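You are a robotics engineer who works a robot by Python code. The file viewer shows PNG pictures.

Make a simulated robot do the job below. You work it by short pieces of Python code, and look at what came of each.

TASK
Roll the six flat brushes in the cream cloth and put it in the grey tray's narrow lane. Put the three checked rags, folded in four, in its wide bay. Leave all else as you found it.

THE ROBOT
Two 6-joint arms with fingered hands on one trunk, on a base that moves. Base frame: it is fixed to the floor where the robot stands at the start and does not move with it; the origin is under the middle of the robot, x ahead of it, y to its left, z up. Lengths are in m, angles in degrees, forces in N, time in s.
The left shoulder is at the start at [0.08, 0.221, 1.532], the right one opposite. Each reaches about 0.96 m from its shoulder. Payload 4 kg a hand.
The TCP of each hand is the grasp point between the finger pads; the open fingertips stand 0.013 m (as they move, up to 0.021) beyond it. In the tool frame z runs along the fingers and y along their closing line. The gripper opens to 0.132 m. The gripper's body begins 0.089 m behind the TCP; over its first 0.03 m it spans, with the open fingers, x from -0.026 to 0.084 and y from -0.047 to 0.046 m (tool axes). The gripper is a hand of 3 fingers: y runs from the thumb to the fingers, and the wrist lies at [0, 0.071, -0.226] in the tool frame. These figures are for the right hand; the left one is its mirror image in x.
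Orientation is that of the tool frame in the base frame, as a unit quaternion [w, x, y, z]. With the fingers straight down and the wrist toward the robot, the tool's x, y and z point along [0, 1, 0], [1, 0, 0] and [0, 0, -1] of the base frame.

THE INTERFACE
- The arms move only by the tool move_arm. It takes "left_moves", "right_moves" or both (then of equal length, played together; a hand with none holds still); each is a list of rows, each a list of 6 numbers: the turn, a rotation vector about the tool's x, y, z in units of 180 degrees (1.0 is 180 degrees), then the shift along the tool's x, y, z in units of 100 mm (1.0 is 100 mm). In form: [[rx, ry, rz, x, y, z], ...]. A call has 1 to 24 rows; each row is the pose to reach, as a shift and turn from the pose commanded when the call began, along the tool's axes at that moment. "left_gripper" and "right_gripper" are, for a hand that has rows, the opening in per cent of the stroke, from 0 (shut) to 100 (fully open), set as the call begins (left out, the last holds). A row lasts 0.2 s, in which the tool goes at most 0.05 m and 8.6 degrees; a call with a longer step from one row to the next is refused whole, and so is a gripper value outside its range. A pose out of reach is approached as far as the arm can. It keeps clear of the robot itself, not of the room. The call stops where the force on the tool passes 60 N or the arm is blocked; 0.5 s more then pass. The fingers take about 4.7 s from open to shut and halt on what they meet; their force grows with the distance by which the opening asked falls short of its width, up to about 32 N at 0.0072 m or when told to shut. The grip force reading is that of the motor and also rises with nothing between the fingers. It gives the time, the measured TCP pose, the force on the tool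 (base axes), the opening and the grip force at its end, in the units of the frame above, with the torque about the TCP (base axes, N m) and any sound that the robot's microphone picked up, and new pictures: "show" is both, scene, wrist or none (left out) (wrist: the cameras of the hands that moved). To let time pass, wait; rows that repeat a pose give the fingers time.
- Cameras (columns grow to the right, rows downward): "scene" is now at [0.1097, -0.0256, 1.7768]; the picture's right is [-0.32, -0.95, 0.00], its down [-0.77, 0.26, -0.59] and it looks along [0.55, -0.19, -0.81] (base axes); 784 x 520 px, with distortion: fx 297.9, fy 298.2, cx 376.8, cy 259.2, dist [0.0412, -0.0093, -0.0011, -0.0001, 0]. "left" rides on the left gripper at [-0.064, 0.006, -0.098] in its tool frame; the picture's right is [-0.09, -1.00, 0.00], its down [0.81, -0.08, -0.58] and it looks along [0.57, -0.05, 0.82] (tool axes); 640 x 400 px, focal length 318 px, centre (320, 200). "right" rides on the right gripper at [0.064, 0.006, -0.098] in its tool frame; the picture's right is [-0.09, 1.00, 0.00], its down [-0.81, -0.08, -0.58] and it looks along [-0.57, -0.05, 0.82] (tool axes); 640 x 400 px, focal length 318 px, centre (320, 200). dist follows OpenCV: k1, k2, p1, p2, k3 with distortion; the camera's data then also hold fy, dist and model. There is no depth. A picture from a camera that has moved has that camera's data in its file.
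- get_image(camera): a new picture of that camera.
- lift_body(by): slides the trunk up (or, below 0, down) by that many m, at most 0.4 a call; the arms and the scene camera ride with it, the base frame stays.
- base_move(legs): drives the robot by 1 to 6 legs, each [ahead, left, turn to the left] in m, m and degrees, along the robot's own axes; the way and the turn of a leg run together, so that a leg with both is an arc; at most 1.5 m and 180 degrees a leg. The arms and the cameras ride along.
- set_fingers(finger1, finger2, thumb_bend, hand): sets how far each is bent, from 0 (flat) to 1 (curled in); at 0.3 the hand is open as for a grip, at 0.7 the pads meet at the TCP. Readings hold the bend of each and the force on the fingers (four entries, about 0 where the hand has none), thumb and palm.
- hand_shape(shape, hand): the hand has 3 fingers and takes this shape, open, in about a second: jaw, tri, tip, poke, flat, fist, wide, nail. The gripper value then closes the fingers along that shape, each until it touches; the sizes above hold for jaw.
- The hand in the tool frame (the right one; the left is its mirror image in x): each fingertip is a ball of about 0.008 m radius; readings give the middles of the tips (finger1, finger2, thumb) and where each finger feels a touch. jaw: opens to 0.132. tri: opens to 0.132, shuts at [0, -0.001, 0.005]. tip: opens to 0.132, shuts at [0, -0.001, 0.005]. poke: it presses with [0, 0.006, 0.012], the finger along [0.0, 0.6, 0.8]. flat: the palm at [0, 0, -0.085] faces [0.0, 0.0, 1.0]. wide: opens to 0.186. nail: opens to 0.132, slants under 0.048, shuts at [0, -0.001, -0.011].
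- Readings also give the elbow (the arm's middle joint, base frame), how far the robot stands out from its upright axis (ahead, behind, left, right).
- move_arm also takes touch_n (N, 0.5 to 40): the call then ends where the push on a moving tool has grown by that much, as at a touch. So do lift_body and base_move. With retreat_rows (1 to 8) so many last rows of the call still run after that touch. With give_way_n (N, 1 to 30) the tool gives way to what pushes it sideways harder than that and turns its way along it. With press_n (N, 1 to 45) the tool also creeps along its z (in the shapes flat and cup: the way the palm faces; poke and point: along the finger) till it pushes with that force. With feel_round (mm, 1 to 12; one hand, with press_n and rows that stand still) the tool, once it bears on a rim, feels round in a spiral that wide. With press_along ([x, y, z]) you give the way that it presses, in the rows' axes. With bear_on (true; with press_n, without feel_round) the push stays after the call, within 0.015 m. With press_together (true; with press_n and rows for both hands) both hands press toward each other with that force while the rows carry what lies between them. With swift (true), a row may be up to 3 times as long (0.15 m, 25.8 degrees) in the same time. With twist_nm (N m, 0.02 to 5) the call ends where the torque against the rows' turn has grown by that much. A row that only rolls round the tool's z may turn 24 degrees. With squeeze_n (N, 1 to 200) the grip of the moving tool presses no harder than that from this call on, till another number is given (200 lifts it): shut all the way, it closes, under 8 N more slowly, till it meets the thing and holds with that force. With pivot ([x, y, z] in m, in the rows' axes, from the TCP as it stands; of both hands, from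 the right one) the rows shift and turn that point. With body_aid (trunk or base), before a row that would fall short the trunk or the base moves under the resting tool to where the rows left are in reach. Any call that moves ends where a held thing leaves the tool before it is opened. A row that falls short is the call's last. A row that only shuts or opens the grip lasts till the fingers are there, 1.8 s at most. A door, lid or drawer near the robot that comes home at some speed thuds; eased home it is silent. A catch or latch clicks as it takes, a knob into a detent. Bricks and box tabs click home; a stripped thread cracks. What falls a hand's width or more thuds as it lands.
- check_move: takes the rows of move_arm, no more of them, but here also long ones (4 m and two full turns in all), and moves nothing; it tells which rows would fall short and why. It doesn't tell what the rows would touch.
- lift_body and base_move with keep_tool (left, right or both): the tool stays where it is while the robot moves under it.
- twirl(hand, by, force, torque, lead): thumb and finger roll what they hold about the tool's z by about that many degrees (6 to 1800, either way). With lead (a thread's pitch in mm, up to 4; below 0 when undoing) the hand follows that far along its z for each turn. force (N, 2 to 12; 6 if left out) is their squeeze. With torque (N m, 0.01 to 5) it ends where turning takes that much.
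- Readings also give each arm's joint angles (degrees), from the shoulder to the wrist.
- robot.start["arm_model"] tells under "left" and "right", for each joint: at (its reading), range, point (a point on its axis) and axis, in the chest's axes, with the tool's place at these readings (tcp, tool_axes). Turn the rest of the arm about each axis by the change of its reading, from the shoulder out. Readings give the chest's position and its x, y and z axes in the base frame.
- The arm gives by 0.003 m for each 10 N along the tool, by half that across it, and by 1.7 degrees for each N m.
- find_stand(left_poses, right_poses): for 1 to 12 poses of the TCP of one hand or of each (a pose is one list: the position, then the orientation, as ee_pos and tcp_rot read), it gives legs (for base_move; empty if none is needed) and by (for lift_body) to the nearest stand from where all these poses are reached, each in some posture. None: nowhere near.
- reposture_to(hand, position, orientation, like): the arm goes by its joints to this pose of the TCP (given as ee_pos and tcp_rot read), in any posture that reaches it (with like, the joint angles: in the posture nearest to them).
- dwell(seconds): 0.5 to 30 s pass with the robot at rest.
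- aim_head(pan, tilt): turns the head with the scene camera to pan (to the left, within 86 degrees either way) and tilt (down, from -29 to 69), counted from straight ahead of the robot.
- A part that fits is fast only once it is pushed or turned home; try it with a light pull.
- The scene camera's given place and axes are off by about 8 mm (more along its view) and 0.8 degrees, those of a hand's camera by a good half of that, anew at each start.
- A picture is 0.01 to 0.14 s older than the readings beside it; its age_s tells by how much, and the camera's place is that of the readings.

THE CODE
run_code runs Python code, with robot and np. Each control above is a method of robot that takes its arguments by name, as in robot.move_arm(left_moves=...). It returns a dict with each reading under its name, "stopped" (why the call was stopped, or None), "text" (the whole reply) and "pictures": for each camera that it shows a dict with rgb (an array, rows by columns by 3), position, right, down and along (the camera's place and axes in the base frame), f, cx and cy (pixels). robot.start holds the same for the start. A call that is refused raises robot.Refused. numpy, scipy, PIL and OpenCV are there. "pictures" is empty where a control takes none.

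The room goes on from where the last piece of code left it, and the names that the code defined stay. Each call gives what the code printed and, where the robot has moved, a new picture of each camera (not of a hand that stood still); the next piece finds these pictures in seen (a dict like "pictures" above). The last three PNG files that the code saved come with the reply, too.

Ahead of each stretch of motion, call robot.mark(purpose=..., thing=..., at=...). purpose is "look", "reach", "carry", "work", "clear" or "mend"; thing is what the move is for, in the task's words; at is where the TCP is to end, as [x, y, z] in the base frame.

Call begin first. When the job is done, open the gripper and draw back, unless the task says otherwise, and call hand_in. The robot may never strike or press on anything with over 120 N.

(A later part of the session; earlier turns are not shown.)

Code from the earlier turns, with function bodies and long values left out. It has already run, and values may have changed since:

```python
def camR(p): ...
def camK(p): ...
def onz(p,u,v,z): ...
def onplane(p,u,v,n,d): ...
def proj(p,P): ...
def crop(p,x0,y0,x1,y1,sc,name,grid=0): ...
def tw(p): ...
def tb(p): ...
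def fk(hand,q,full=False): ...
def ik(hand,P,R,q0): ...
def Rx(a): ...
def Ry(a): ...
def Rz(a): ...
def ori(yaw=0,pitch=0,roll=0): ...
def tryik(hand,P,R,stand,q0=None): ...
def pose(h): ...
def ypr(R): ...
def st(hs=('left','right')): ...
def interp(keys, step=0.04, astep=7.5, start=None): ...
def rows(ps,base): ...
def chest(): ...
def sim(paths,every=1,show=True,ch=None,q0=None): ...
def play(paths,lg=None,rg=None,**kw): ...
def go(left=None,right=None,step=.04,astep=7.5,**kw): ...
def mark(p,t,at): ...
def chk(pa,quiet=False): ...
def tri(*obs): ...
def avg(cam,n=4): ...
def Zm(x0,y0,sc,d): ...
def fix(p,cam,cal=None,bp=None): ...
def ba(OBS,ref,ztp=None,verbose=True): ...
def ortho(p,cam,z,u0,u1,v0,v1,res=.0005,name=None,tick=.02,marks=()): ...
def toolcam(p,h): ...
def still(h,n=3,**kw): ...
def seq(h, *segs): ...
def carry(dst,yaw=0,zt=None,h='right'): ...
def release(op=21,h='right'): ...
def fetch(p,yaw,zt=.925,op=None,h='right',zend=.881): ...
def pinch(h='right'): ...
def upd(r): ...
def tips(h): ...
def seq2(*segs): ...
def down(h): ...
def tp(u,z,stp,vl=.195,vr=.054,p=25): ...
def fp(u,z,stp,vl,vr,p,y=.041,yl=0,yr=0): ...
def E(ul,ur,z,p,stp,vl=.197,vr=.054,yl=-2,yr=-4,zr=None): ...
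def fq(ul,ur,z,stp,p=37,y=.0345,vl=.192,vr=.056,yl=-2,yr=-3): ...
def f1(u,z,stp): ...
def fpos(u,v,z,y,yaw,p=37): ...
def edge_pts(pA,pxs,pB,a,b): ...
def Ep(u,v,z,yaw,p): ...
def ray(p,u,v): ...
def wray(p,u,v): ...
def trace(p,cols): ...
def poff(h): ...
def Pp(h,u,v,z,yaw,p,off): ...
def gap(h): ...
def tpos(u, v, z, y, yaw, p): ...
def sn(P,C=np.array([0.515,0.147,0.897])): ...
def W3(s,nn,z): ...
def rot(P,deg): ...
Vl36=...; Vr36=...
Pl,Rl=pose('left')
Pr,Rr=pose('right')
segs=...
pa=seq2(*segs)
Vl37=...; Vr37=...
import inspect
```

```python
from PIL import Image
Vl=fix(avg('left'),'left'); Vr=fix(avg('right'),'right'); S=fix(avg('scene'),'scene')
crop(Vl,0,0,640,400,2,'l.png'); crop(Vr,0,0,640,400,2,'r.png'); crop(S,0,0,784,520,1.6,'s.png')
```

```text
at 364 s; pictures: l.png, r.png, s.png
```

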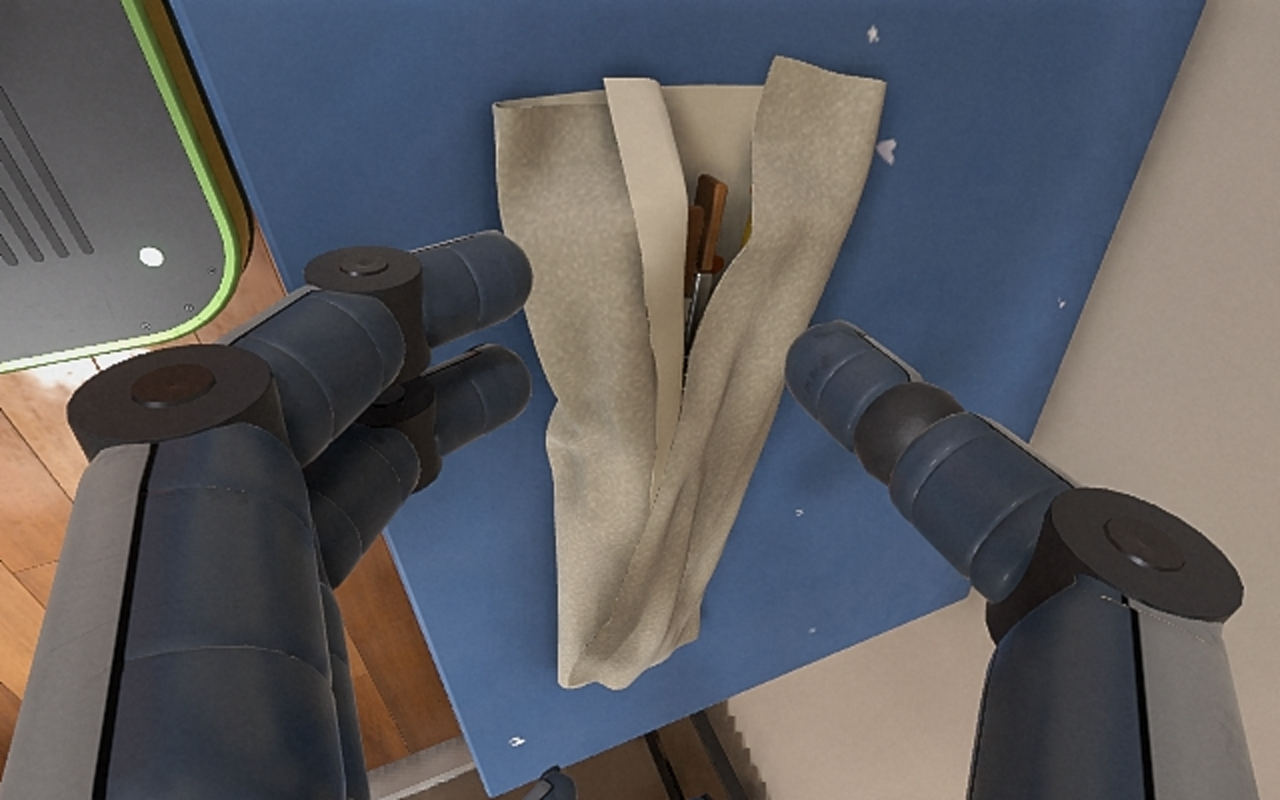

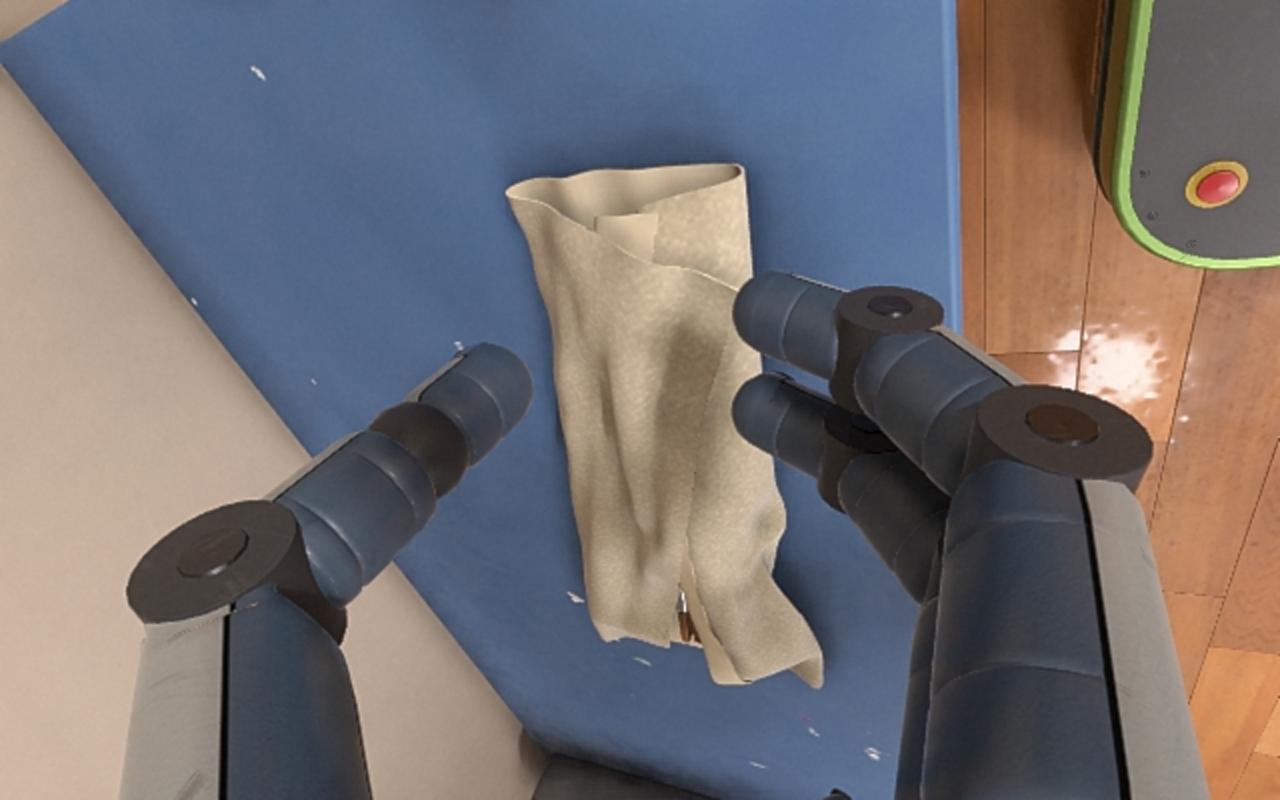

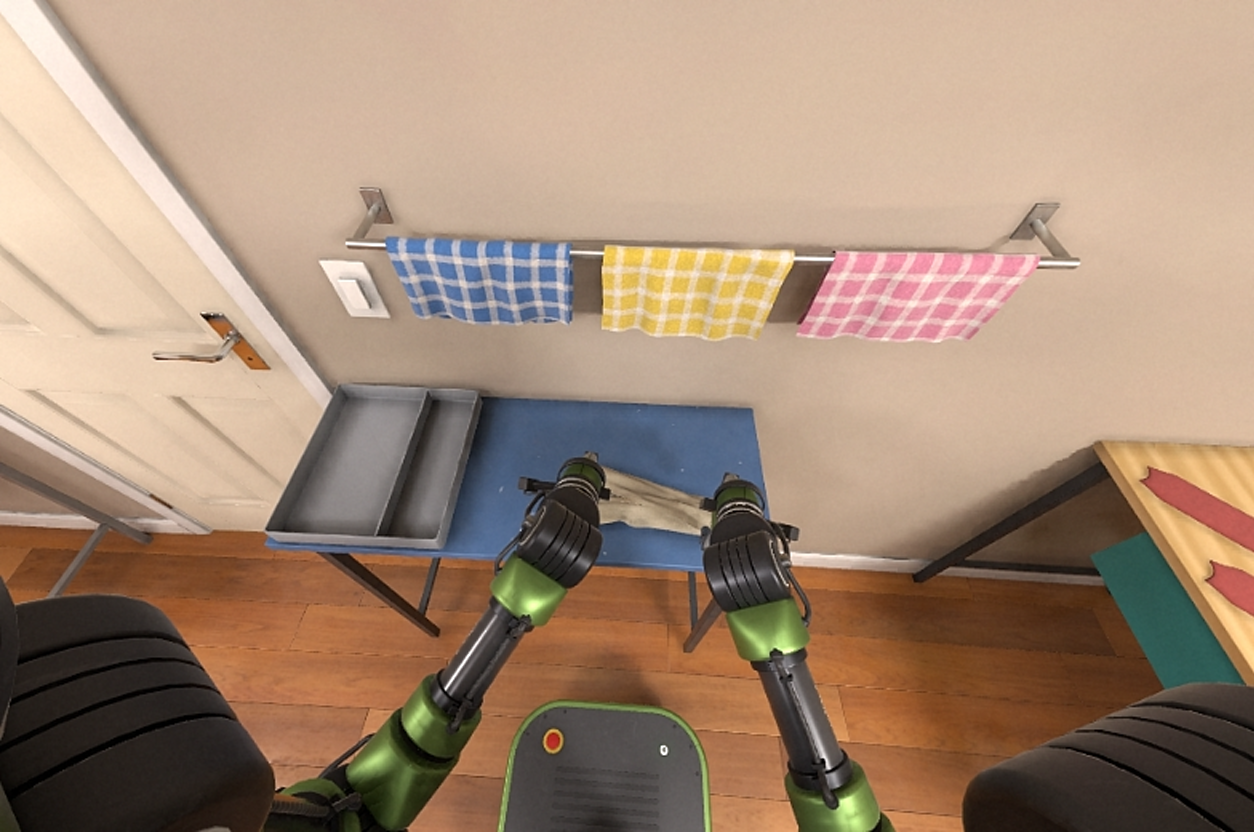

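```python
crop(Vl,230,10,460,220,5,'l.png',grid=20)
ortho(Vl,None,0.905,0.42,0.64,-0.01,0.31,0.0003,'ol.png',0.02)
ortho(Vr,None,0.905,0.42,0.64,-0.01,0.31,0.0003,'or.png',0.02)
print(tips('left')); print(tips('right')); print(poff('left'), poff('right'))
```

```text
[[0.4601 0.2618 0.9596]
 [0.4558 0.2378 0.9587]
 [0.5171 0.241  0.9838]]
[[0.4443 0.0278 0.9485]
 [0.4494 0.0509 0.9506]
 [0.498  0.0276 0.9708]]
(array([ 0.0001, -0.0006,  0.0046]), array([0.4875, 0.2454, 0.9715])) (array([ 0.0002, -0.0007,  0.0048]), array([0.4724, 0.0335, 0.9601]))
at 364 s; pictures: l.png, ol.png, or.png
```

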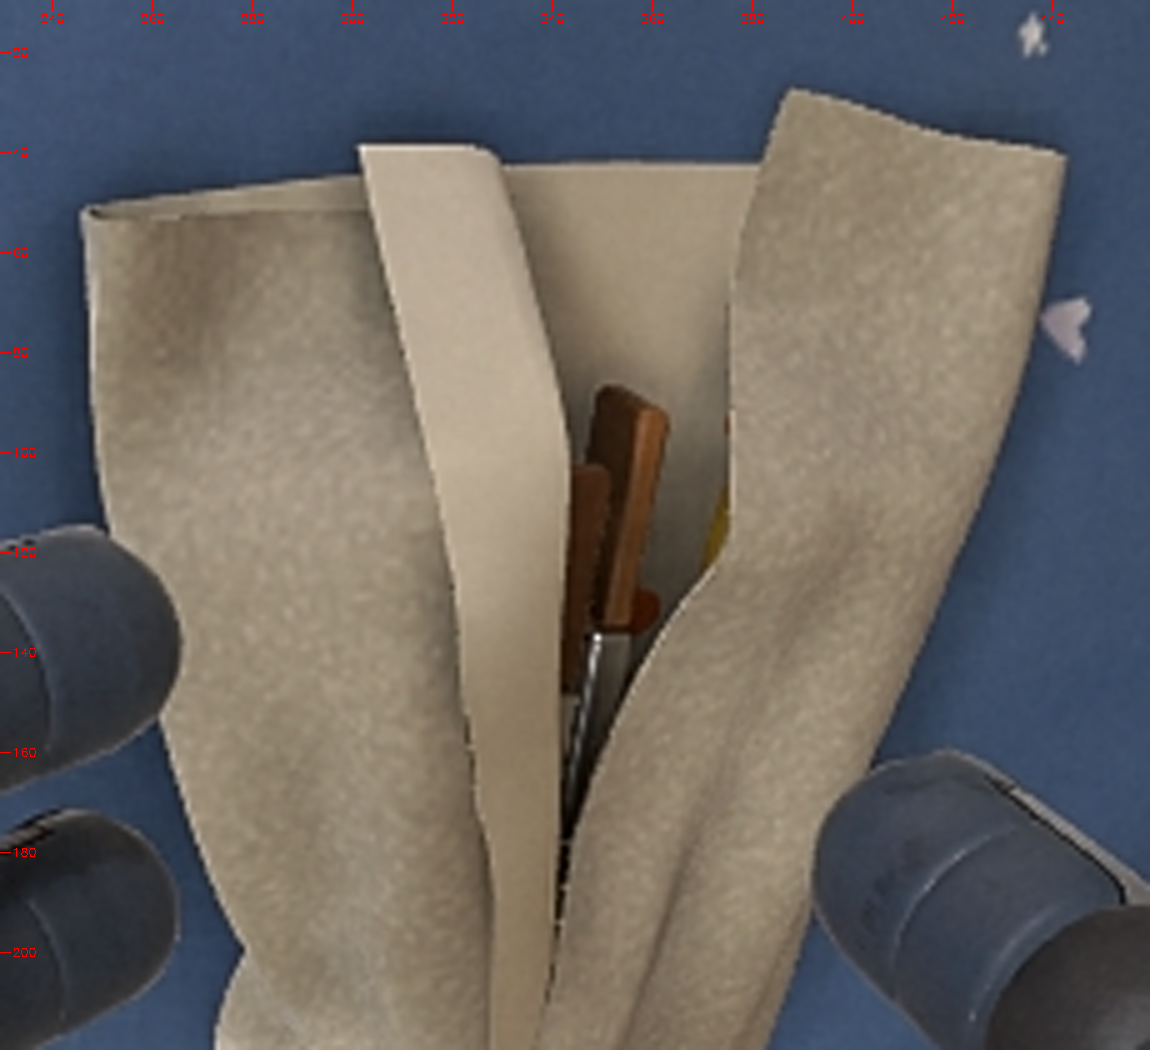

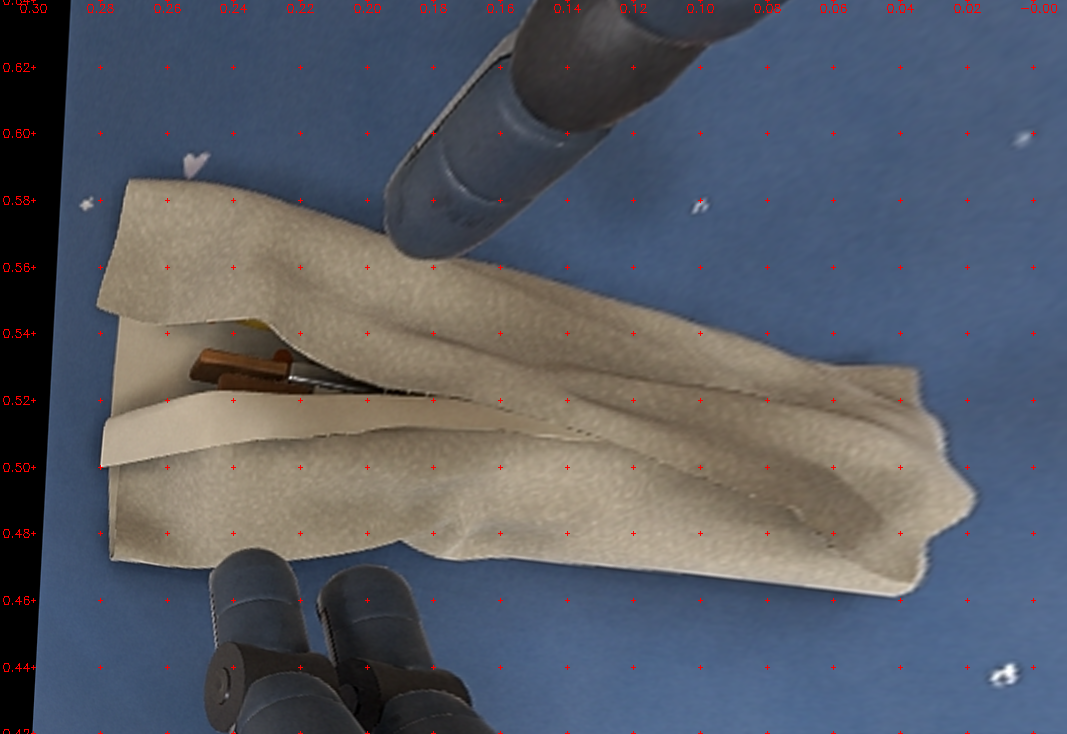

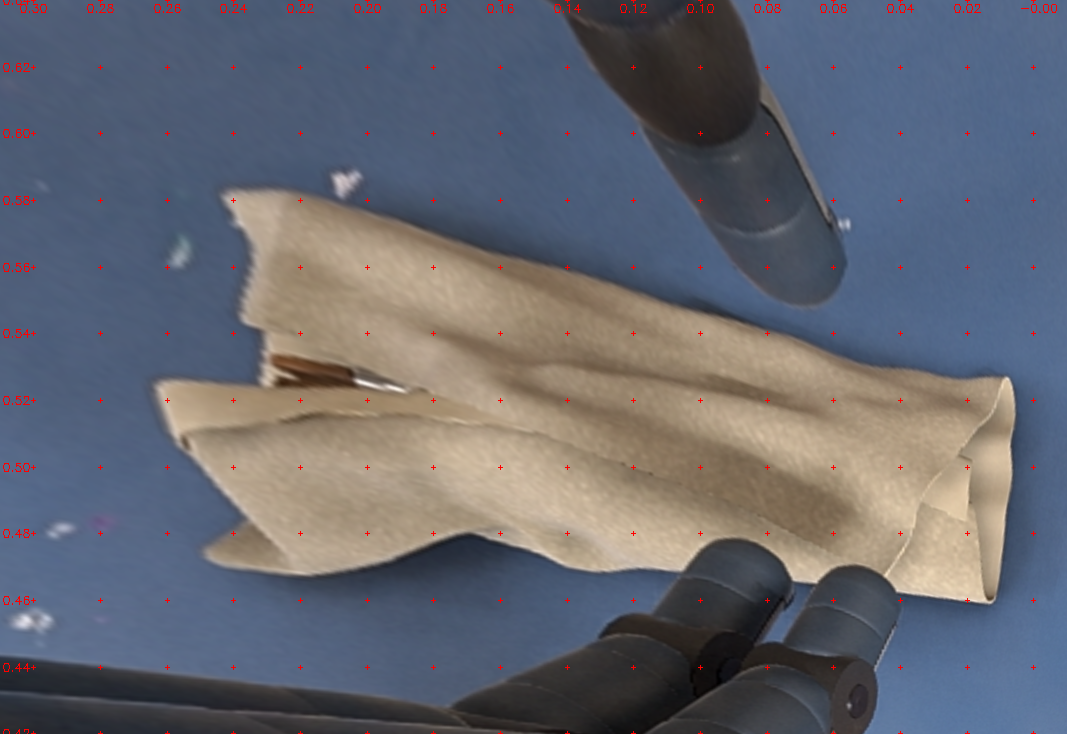

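```python
crop(Vr,290,250,420,350,9,'r.png',grid=10)
print(Vl.keys())
print('camL',tw(Vl['position']),'camR',tw(Vr['position']))
```

```text
dict_keys(['position', 'right', 'down', 'along', 'f', 'cx', 'cy', 'age_s', 'rgb'])
camL [0.4458 0.3049 1.0695] camR [ 0.4129 -0.0344  1.0516]
at 364 s; pictures: r.png
```

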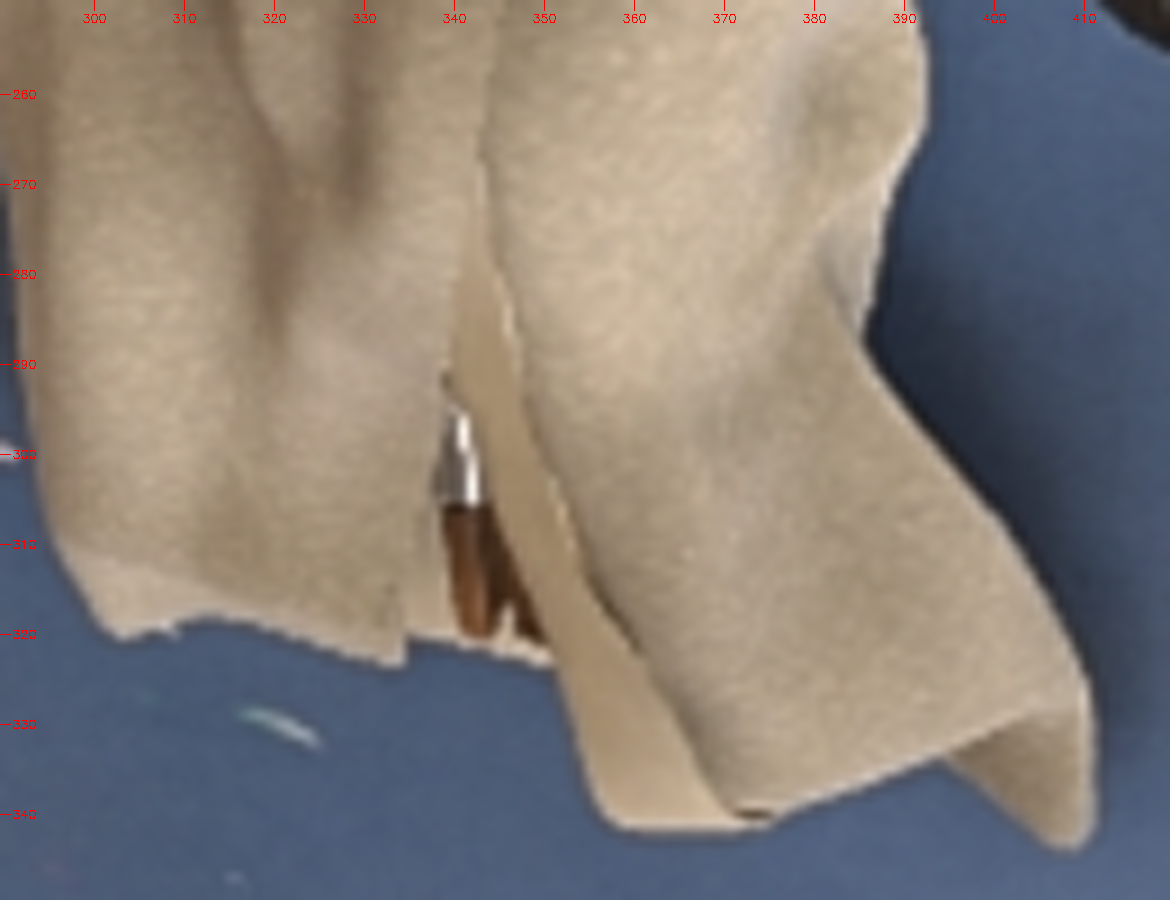

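```python
for nm,a_,b_ in [('hem corner',(301.5,39),(375,340.5)),('hem fold',(328,40),(357,341)),('near fold',(247,52),(409,343)),('far corner',(388,27),(334,323)),('far fold',(442,41),(303,320)),('brush tip',(358,90),(343,320)),('ferrule',(353,136),(341,305))]:
    print(nm,tri((Vl,*a_),(Vr,*b_)))
```

```text
hem corner (array([0.5086, 0.2772, 0.8925]), [8.0, 4.2])
hem fold (array([0.5244, 0.2755, 0.8968]), [11.9, 6.2])
near fold (array([0.4766, 0.274 , 0.8907]), [3.3, 1.8])
far corner (array([0.5631, 0.2781, 0.8824]), [0.5, 0.3])
far fold (array([0.5969, 0.2686, 0.8912]), [0.7, 0.4])
brush tip (array([0.5391, 0.2468, 0.894 ]), [1.8, 1.1])
ferrule (array([0.5343, 0.2184, 0.8955]), [0.2, 0.1])
at 364 s; pictures: none, as the robot has not moved
```

```python
from PIL import ImageDraw
def epi(pA,pxs,pB,x0,y0,x1,y1,sc,name,zs=np.arange(0.88,0.931,0.005)):
    im=Image.fromarray(np.clip(pB['rgb'],0,255).astype(np.uint8)).crop((x0,y0,x1,y1)).resize((int((x1-x0)*sc),int((y1-y0)*sc)),Image.BICUBIC)
    d=ImageDraw.Draw(im)
    cols=['red','yellow','cyan','magenta','lime','white','orange','blue']
    for i,(x,y) in enumerate(pxs):
        for z in zs:
            P=onz(pA,x,y,z)
            q=proj(pB,P)
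            X=(q[0]-x0+0.5)*sc;Y=(q[1]-y0+0.5)*sc
            d.ellipse((X-2,Y-2,X+2,Y+2),fill=cols[i%8])
            if abs(round(z*100)-z*100)<1e-6: d.text((X+4,Y-5),'%.2f'%z,fill=cols[i%8])
    im.save(name)
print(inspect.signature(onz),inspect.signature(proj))
epi(Vl,[(301.5,39),(328,40),(313,80),(340,85),(320,120),(343,120)],Vr,290,250,430,390,7,'r.png')
```

```text
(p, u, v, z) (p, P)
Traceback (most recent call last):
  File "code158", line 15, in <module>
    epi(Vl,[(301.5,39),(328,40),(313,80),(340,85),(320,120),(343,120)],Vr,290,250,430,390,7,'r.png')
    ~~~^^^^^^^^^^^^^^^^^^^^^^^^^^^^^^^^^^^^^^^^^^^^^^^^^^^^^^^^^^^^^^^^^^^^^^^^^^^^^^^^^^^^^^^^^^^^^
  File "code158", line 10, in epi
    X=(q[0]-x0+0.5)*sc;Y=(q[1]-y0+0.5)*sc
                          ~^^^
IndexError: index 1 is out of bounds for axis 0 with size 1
at 364 s; pictures: none, as the robot has not moved
```

```python
def epi(pA,pxs,pB,x0,y0,x1,y1,sc,name,zs=np.arange(0.88,0.931,0.005)):
    im=Image.fromarray(np.clip(pB['rgb'],0,255).astype(np.uint8)).crop((x0,y0,x1,y1)).resize((int((x1-x0)*sc),int((y1-y0)*sc)),Image.BICUBIC)
    d=ImageDraw.Draw(im)
    cols=['red','yellow','cyan','magenta','lime','white','orange','blue']
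    for i,(x,y) in enumerate(pxs):
        for z in zs:
            P=onz(pA,x,y,z)
            q=np.ravel(proj(pB,P))
            X=(q[0]-x0+0.5)*sc;Y=(q[1]-y0+0.5)*sc
            d.ellipse((X-2,Y-2,X+2,Y+2),fill=cols[i%8])
            if abs(round(z*100)-z*100)<1e-6: d.text((X+4,Y-5),'%.2f'%z,fill=cols[i%8])
    im.save(name)
epi(Vl,[(301.5,39),(328,40),(313,80),(340,85),(320,120),(343,120)],Vr,290,250,430,390,7,'r.png')
```

```text
at 364 s; pictures: r.png
```

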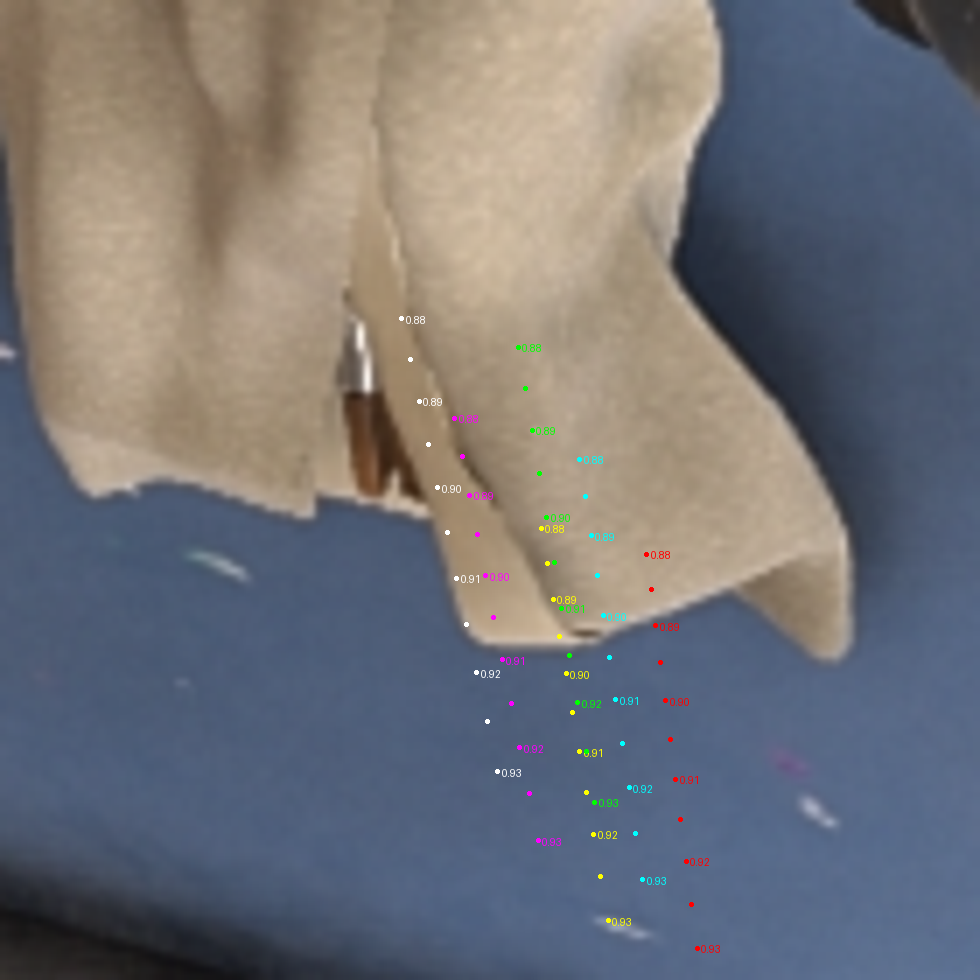

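```python
off=np.array([0,-0.0006,0.0046])
mark('mend','cream cloth',(0.514,0.232,0.911))
P1,R1=Pp('left',0.511,0.234,0.935,-5,6,off)
P2,R2=Pp('left',0.514,0.232,0.9065,-5,3,off)
pa=seq('left',(P1,R1,0.025),(P2,R2,0.012))
chk(pa)
r=play(pa,lg=20,squeeze_n=200)
st(['left']); print(tips('left'))
Vl=fix(avg('left'),'left'); Vr=fix(avg('right'),'right')
crop(Vl,170,60,490,330,4,'l.png'); crop(Vr,260,220,460,400,5,'r.png')
```

```text
every row is in reach
left fingertips at the last pose, as now bent (base frame): [[0.538, 0.069, 0.904], [0.528, 0.048, 0.904], [0.592, 0.031, 0.909]]
t 365.4 stopped None
left [0.5131 0.2317 0.9102] ypr [-5.   2.8  0. ] F [-0.2 -0.2 -0.5] open 0.024 grip 0.1 [0.0, 0.0, 0.0, 0.1, 0.0, 0.0] q [-28.4, -2.0, 0.0, 111.2, -16.8, -69.7, -156.8]
[[0.4936 0.2457 0.9045]
 [0.4912 0.2206 0.9046]
 [0.5349 0.23   0.9064]]
at 366 s; pictures: scene, left, l.png, r.png
```

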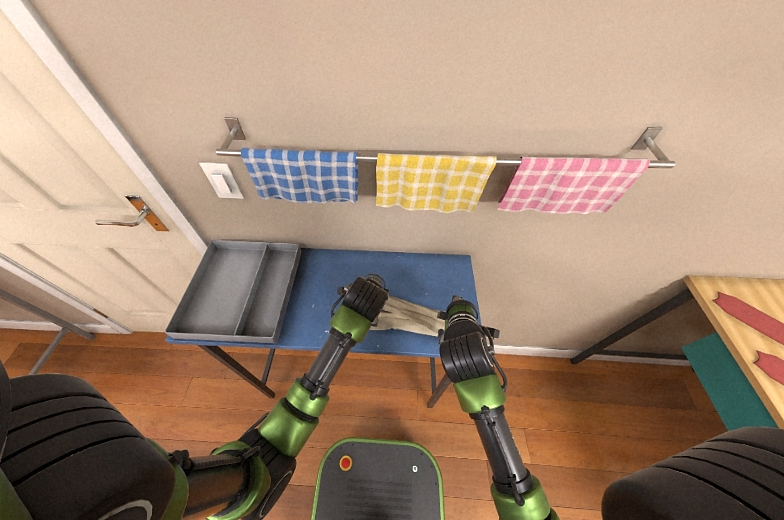

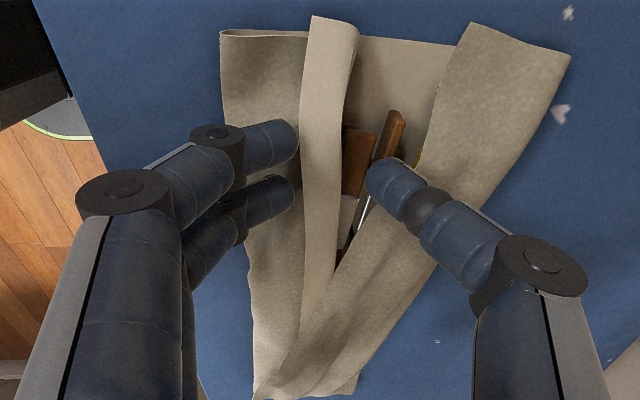

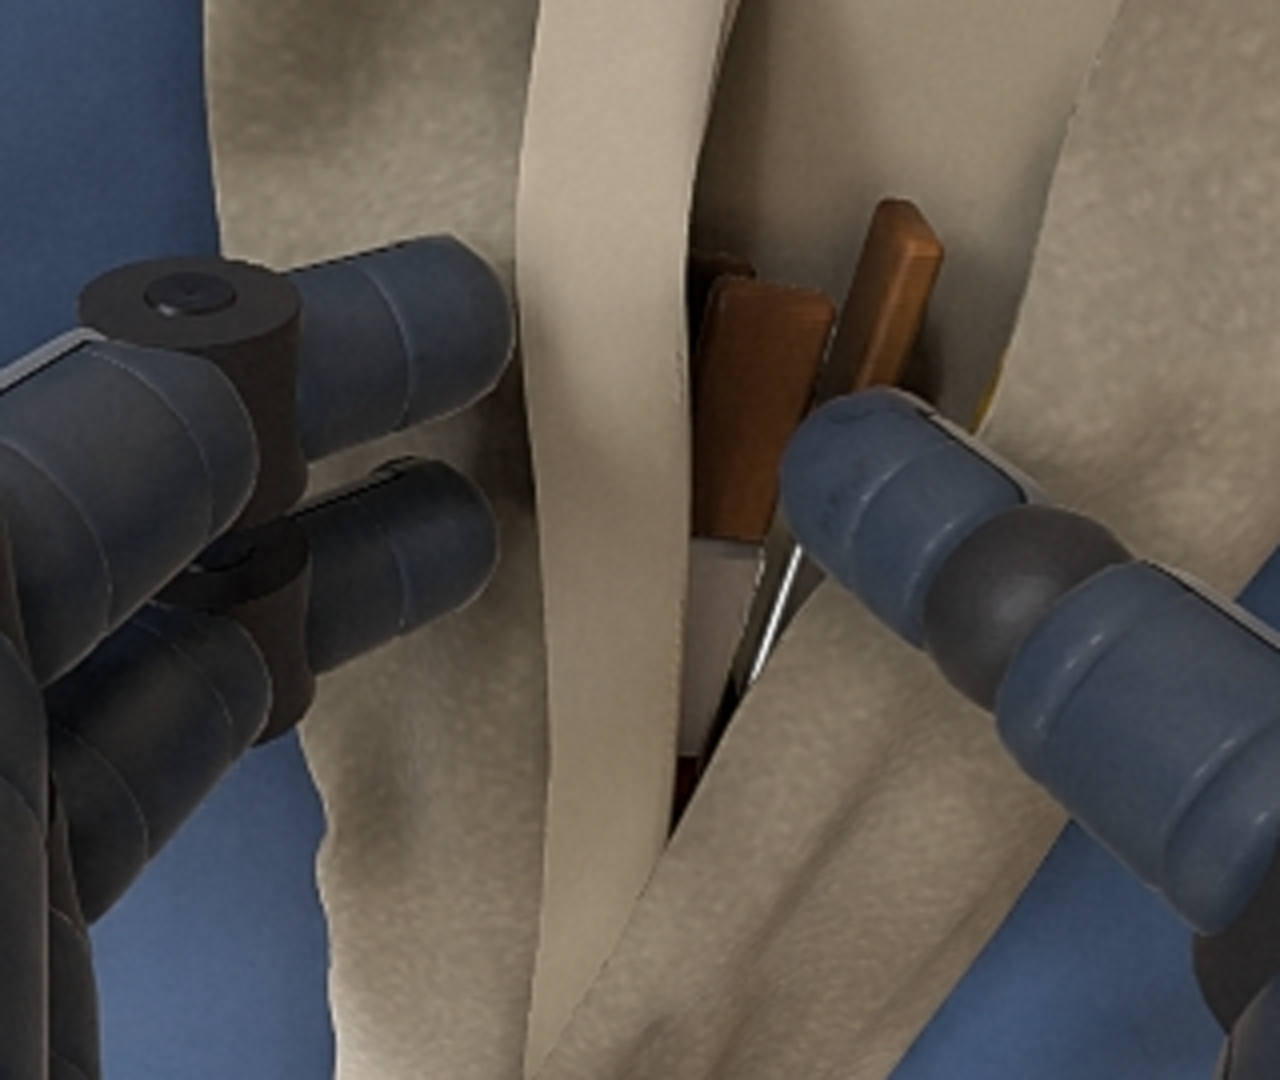

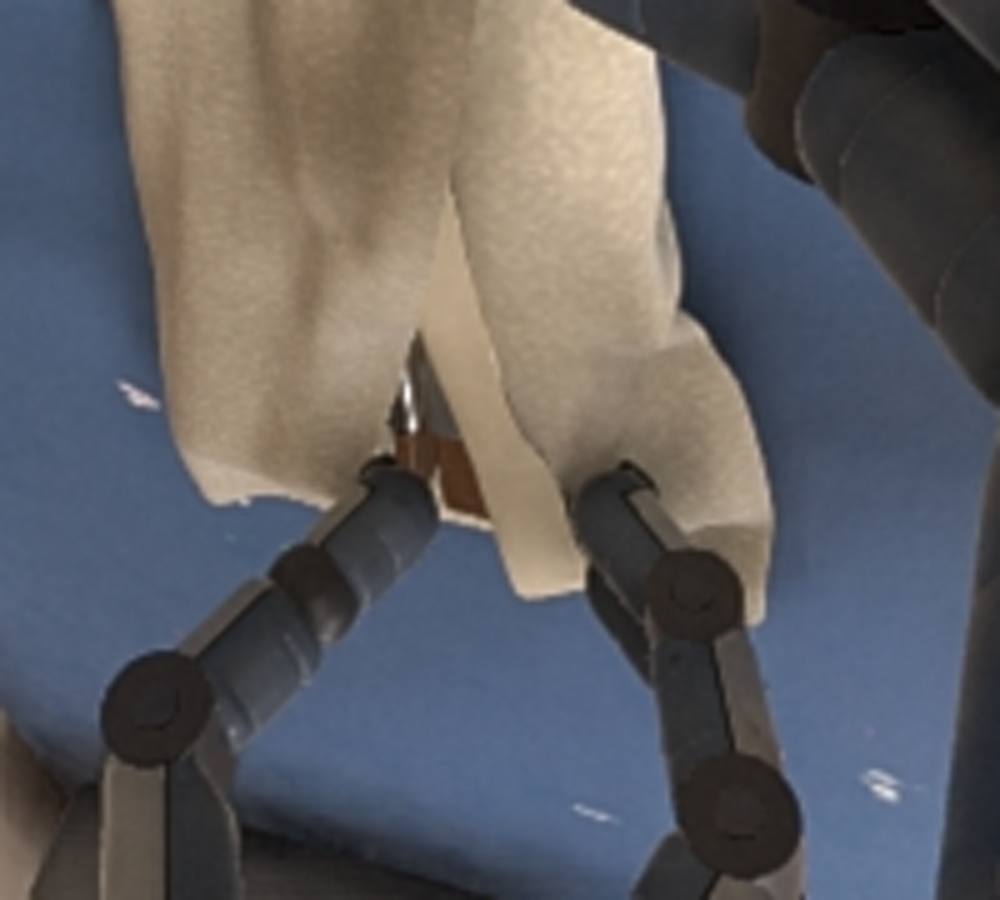

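```python
mark('mend','cream cloth',(0.513,0.232,0.910))
r=upd(robot.move_arm(left_moves=[[0,0,0,0,0,0.01]]*3,left_gripper=0,squeeze_n=200))
st(['left']); print(tips('left'),gap('left'))
Vl=fix(avg('left'),'left'); Vr=fix(avg('right'),'right')
crop(Vl,170,60,490,330,4,'l.png'); crop(Vr,260,220,460,400,5,'r.png')
```

```text
t 368.3 stopped None
left [0.5132 0.2313 0.9096] ypr [-5.   2.8  0.1] F [ 0.  -0.3 -0.3] open 0.0 grip 16.3 [0.0, 0.1, 0.0, 0.0, 0.1, 0.0] q [-28.4, -2.0, 0.0, 111.1, -16.9, -69.5, -156.7]
[[0.5107 0.2442 0.9049]
 [0.5074 0.2198 0.9057]
 [0.5178 0.2309 0.9069]] 0.0089
at 368 s; pictures: scene, left, l.png, r.png
```

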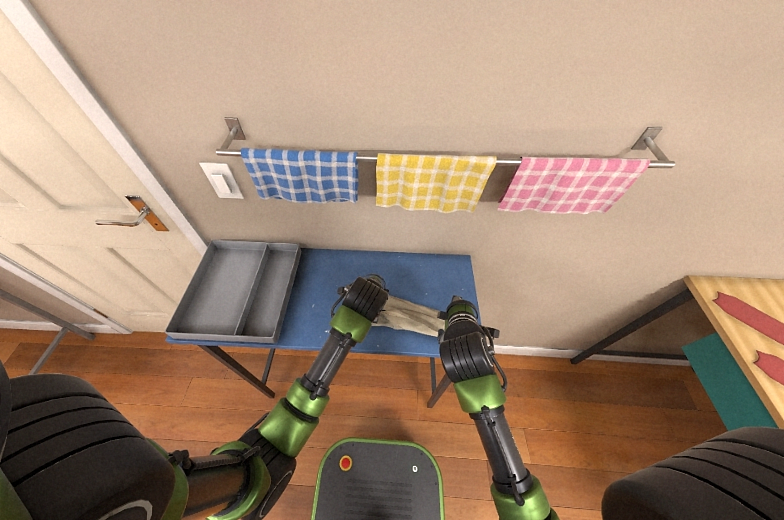

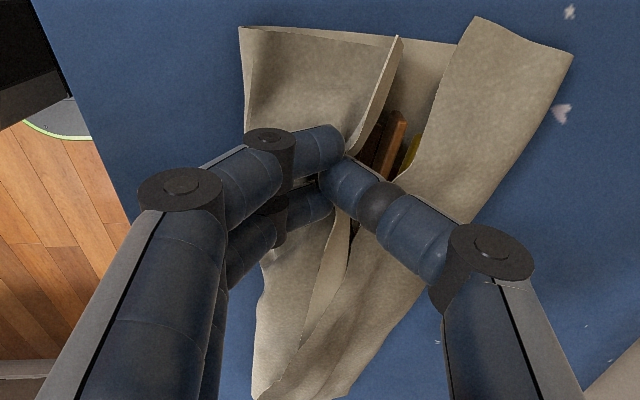

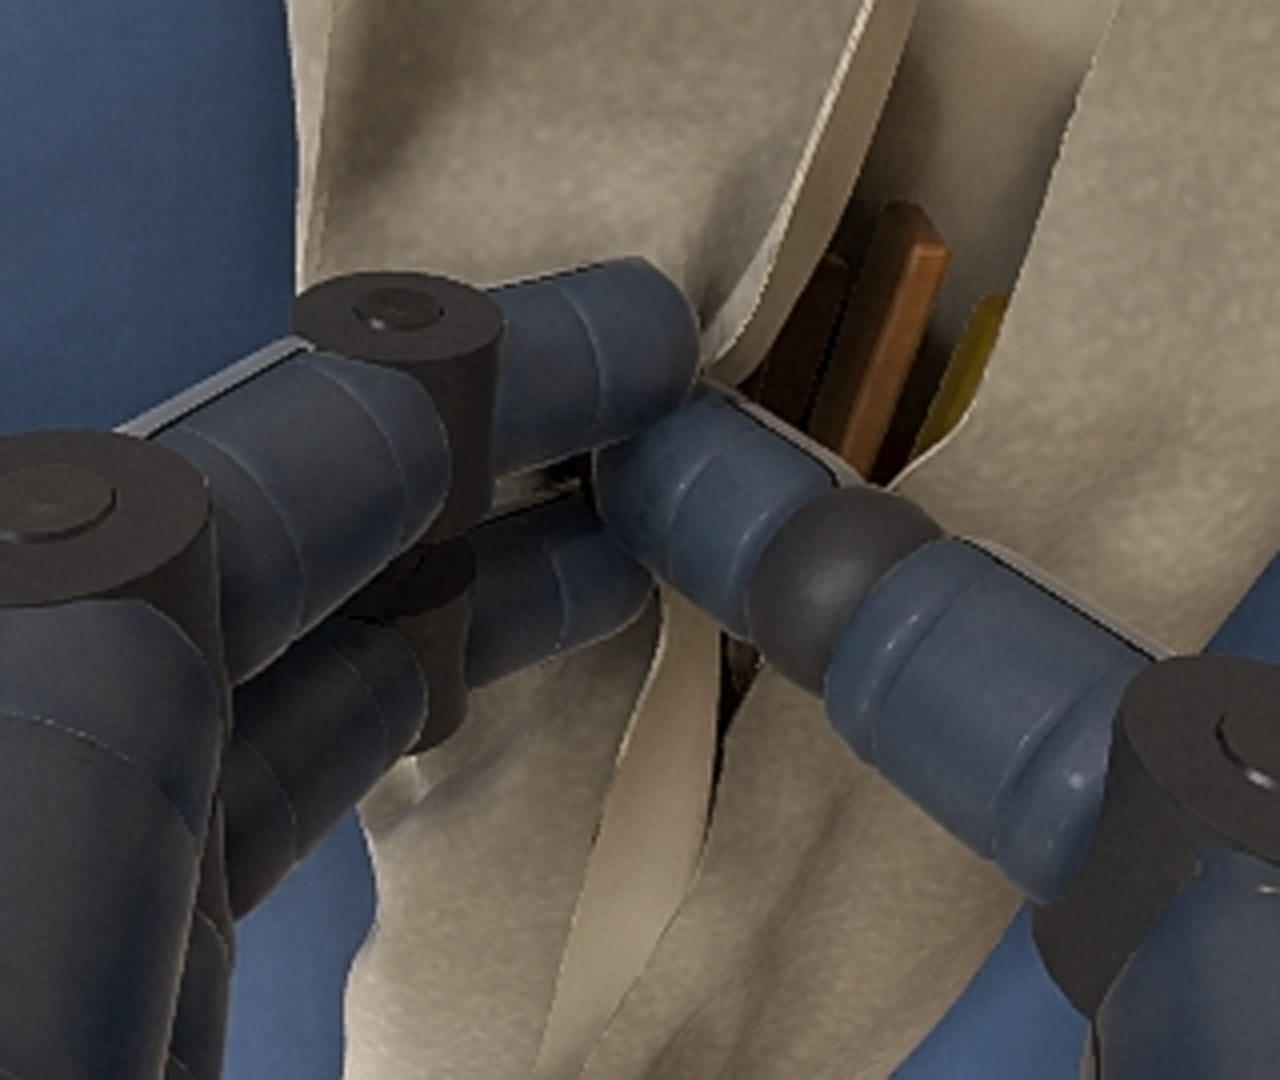

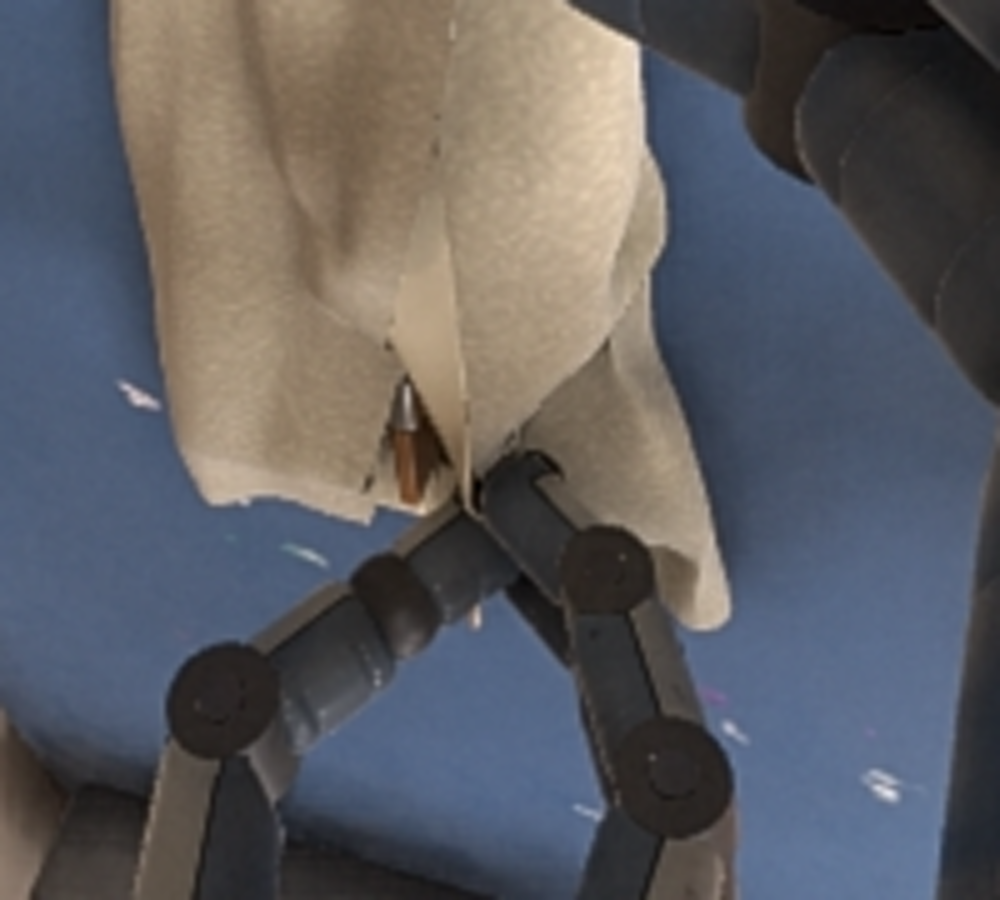

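```python
offL=poff('left')[0]
mark('mend','cream cloth',(0.455,0.232,0.94))
w=[Pp('left',0.505,0.232,0.925,-5,3,offL),Pp('left',0.485,0.232,0.94,-5,3,offL),Pp('left',0.46,0.232,0.938,-5,3,offL)]
pa=seq('left',*[(P,R,0.012) for P,R in w])
r=play(pa)
st(['left']); print(tips('left'),gap('left'))
Vl=fix(avg('left'),'left'); Vr=fix(avg('right'),'right')
crop(Vl,120,0,560,400,2.8,'l.png'); crop(Vr,220,50,500,400,3.2,'r.png')
```

```text
t 370.5 stopped None
left [0.4597 0.2326 0.9417] ypr [-5.   2.9  0.2] F [ 0.6 -1.2 -0.2] open 0.0 grip 31.7 [0.1, 0.0, 0.0, 0.0, 0.0, 0.0] q [-32.9, -7.7, 0.0, 122.4, -19.2, -76.1, -154.5]
[[0.4565 0.2446 0.9375]
 [0.4562 0.2208 0.9377]
 [0.4623 0.2317 0.9399]] 0.0065
at 371 s; pictures: scene, left, l.png, r.png
```

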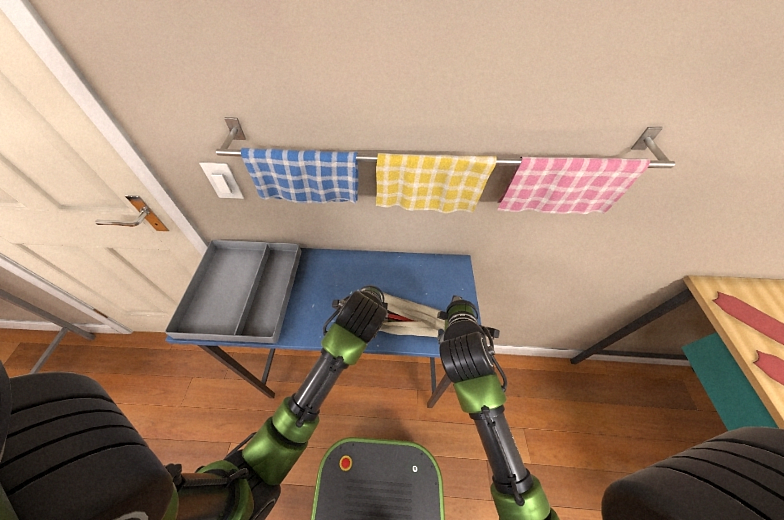

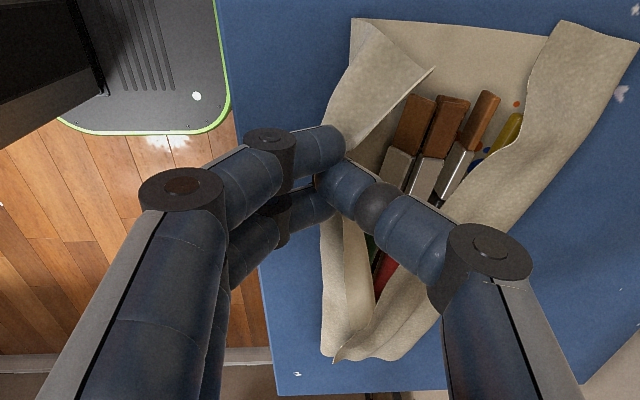

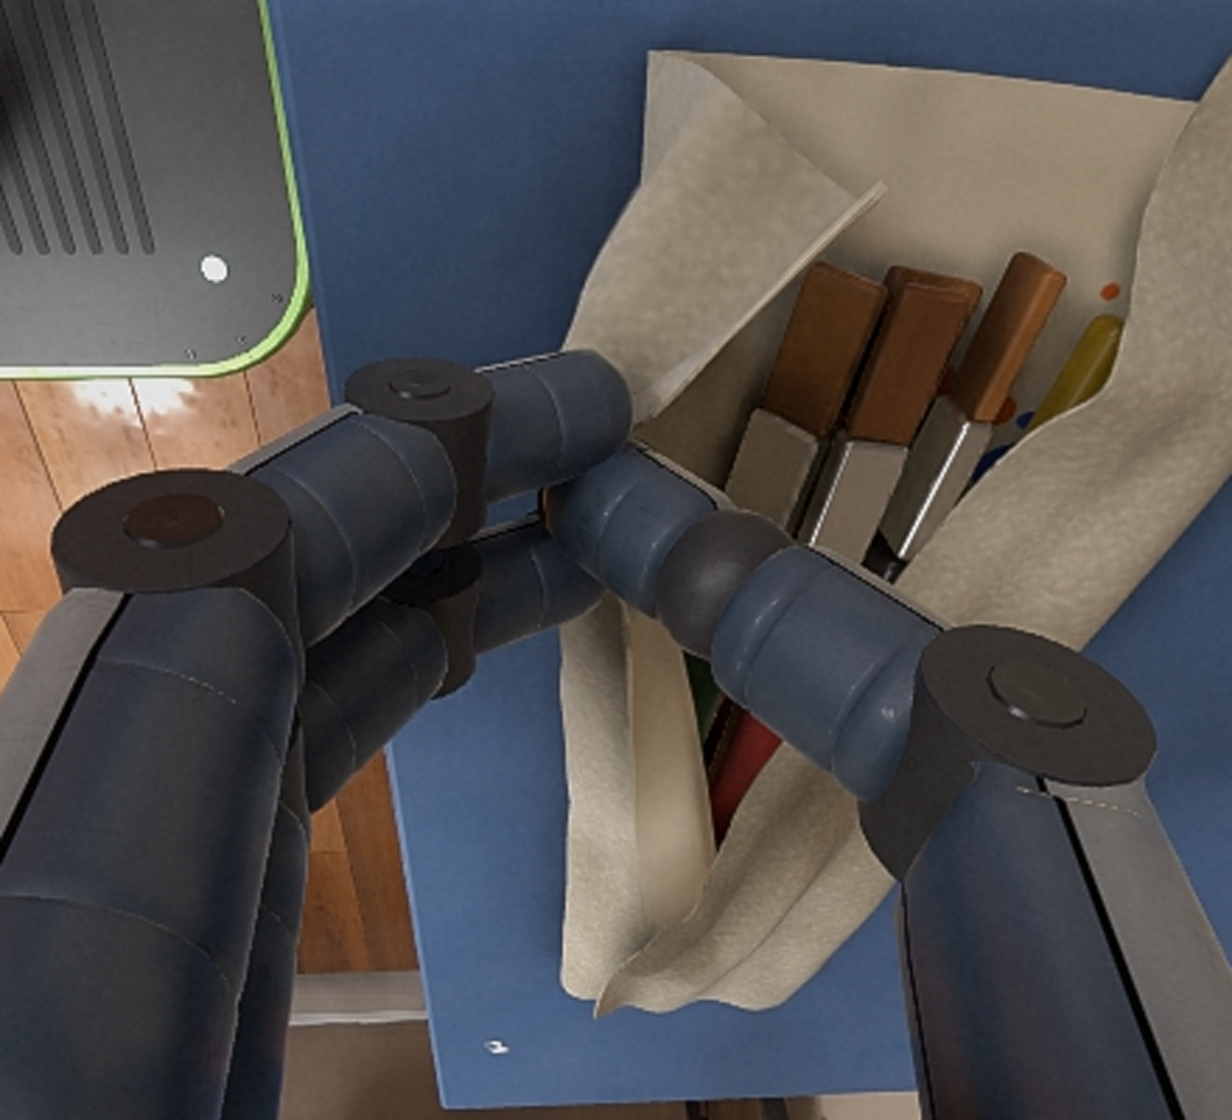

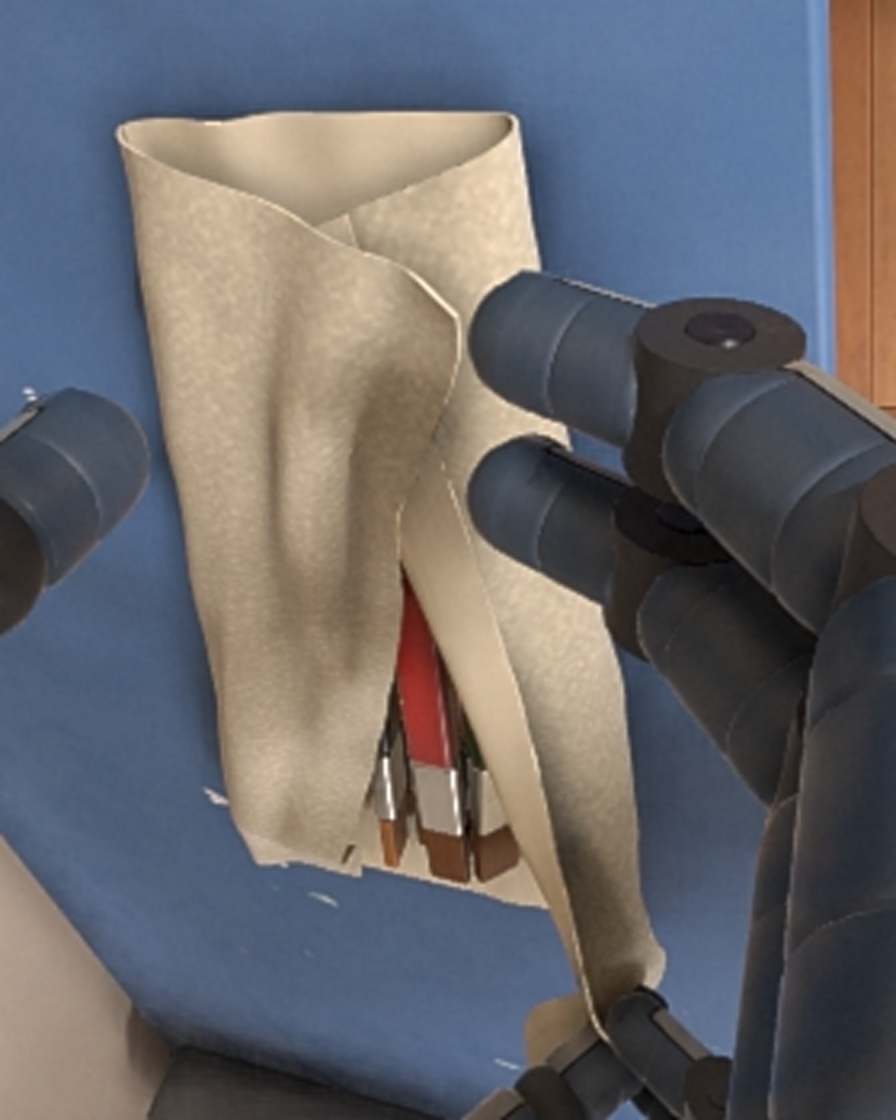

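```python
mark('mend','cream cloth',(0.42,0.232,0.935))
w=[Pp('left',0.44,0.232,0.938,-5,3,offL),Pp('left',0.42,0.230,0.932,-5,3,offL)]
pa=seq('left',*[(P,R,0.010) for P,R in w])
chk(pa)
r=play(pa)
st(['left']); print(tips('left'),gap('left'))
Vl=fix(avg('left'),'left'); Vr=fix(avg('right'),'right')
crop(Vl,200,0,640,400,2.8,'l.png'); crop(Vr,220,50,500,400,3.2,'r.png')
```

```text
every row is in reach
left fingertips at the last pose, as now bent (base frame): [[0.475, 0.087, 0.931], [0.465, 0.065, 0.932], [0.476, 0.073, 0.934]]
t 372.5 stopped None
left [0.4198 0.2301 0.9352] ypr [-5.1  3.3 -0.4] F [-0.3 -0.4 -0.1] open 0.0 grip 31.7 [0.0, 0.0, 0.1, 0.0, 0.1, 0.0] q [-37.6, -13.3, 0.0, 126.2, -22.3, -75.4, -149.3]
[[0.4168 0.2425 0.9293]
 [0.4163 0.2182 0.9313]
 [0.4224 0.2291 0.9335]] 0.0068
at 373 s; pictures: scene, left, l.png, r.png
```

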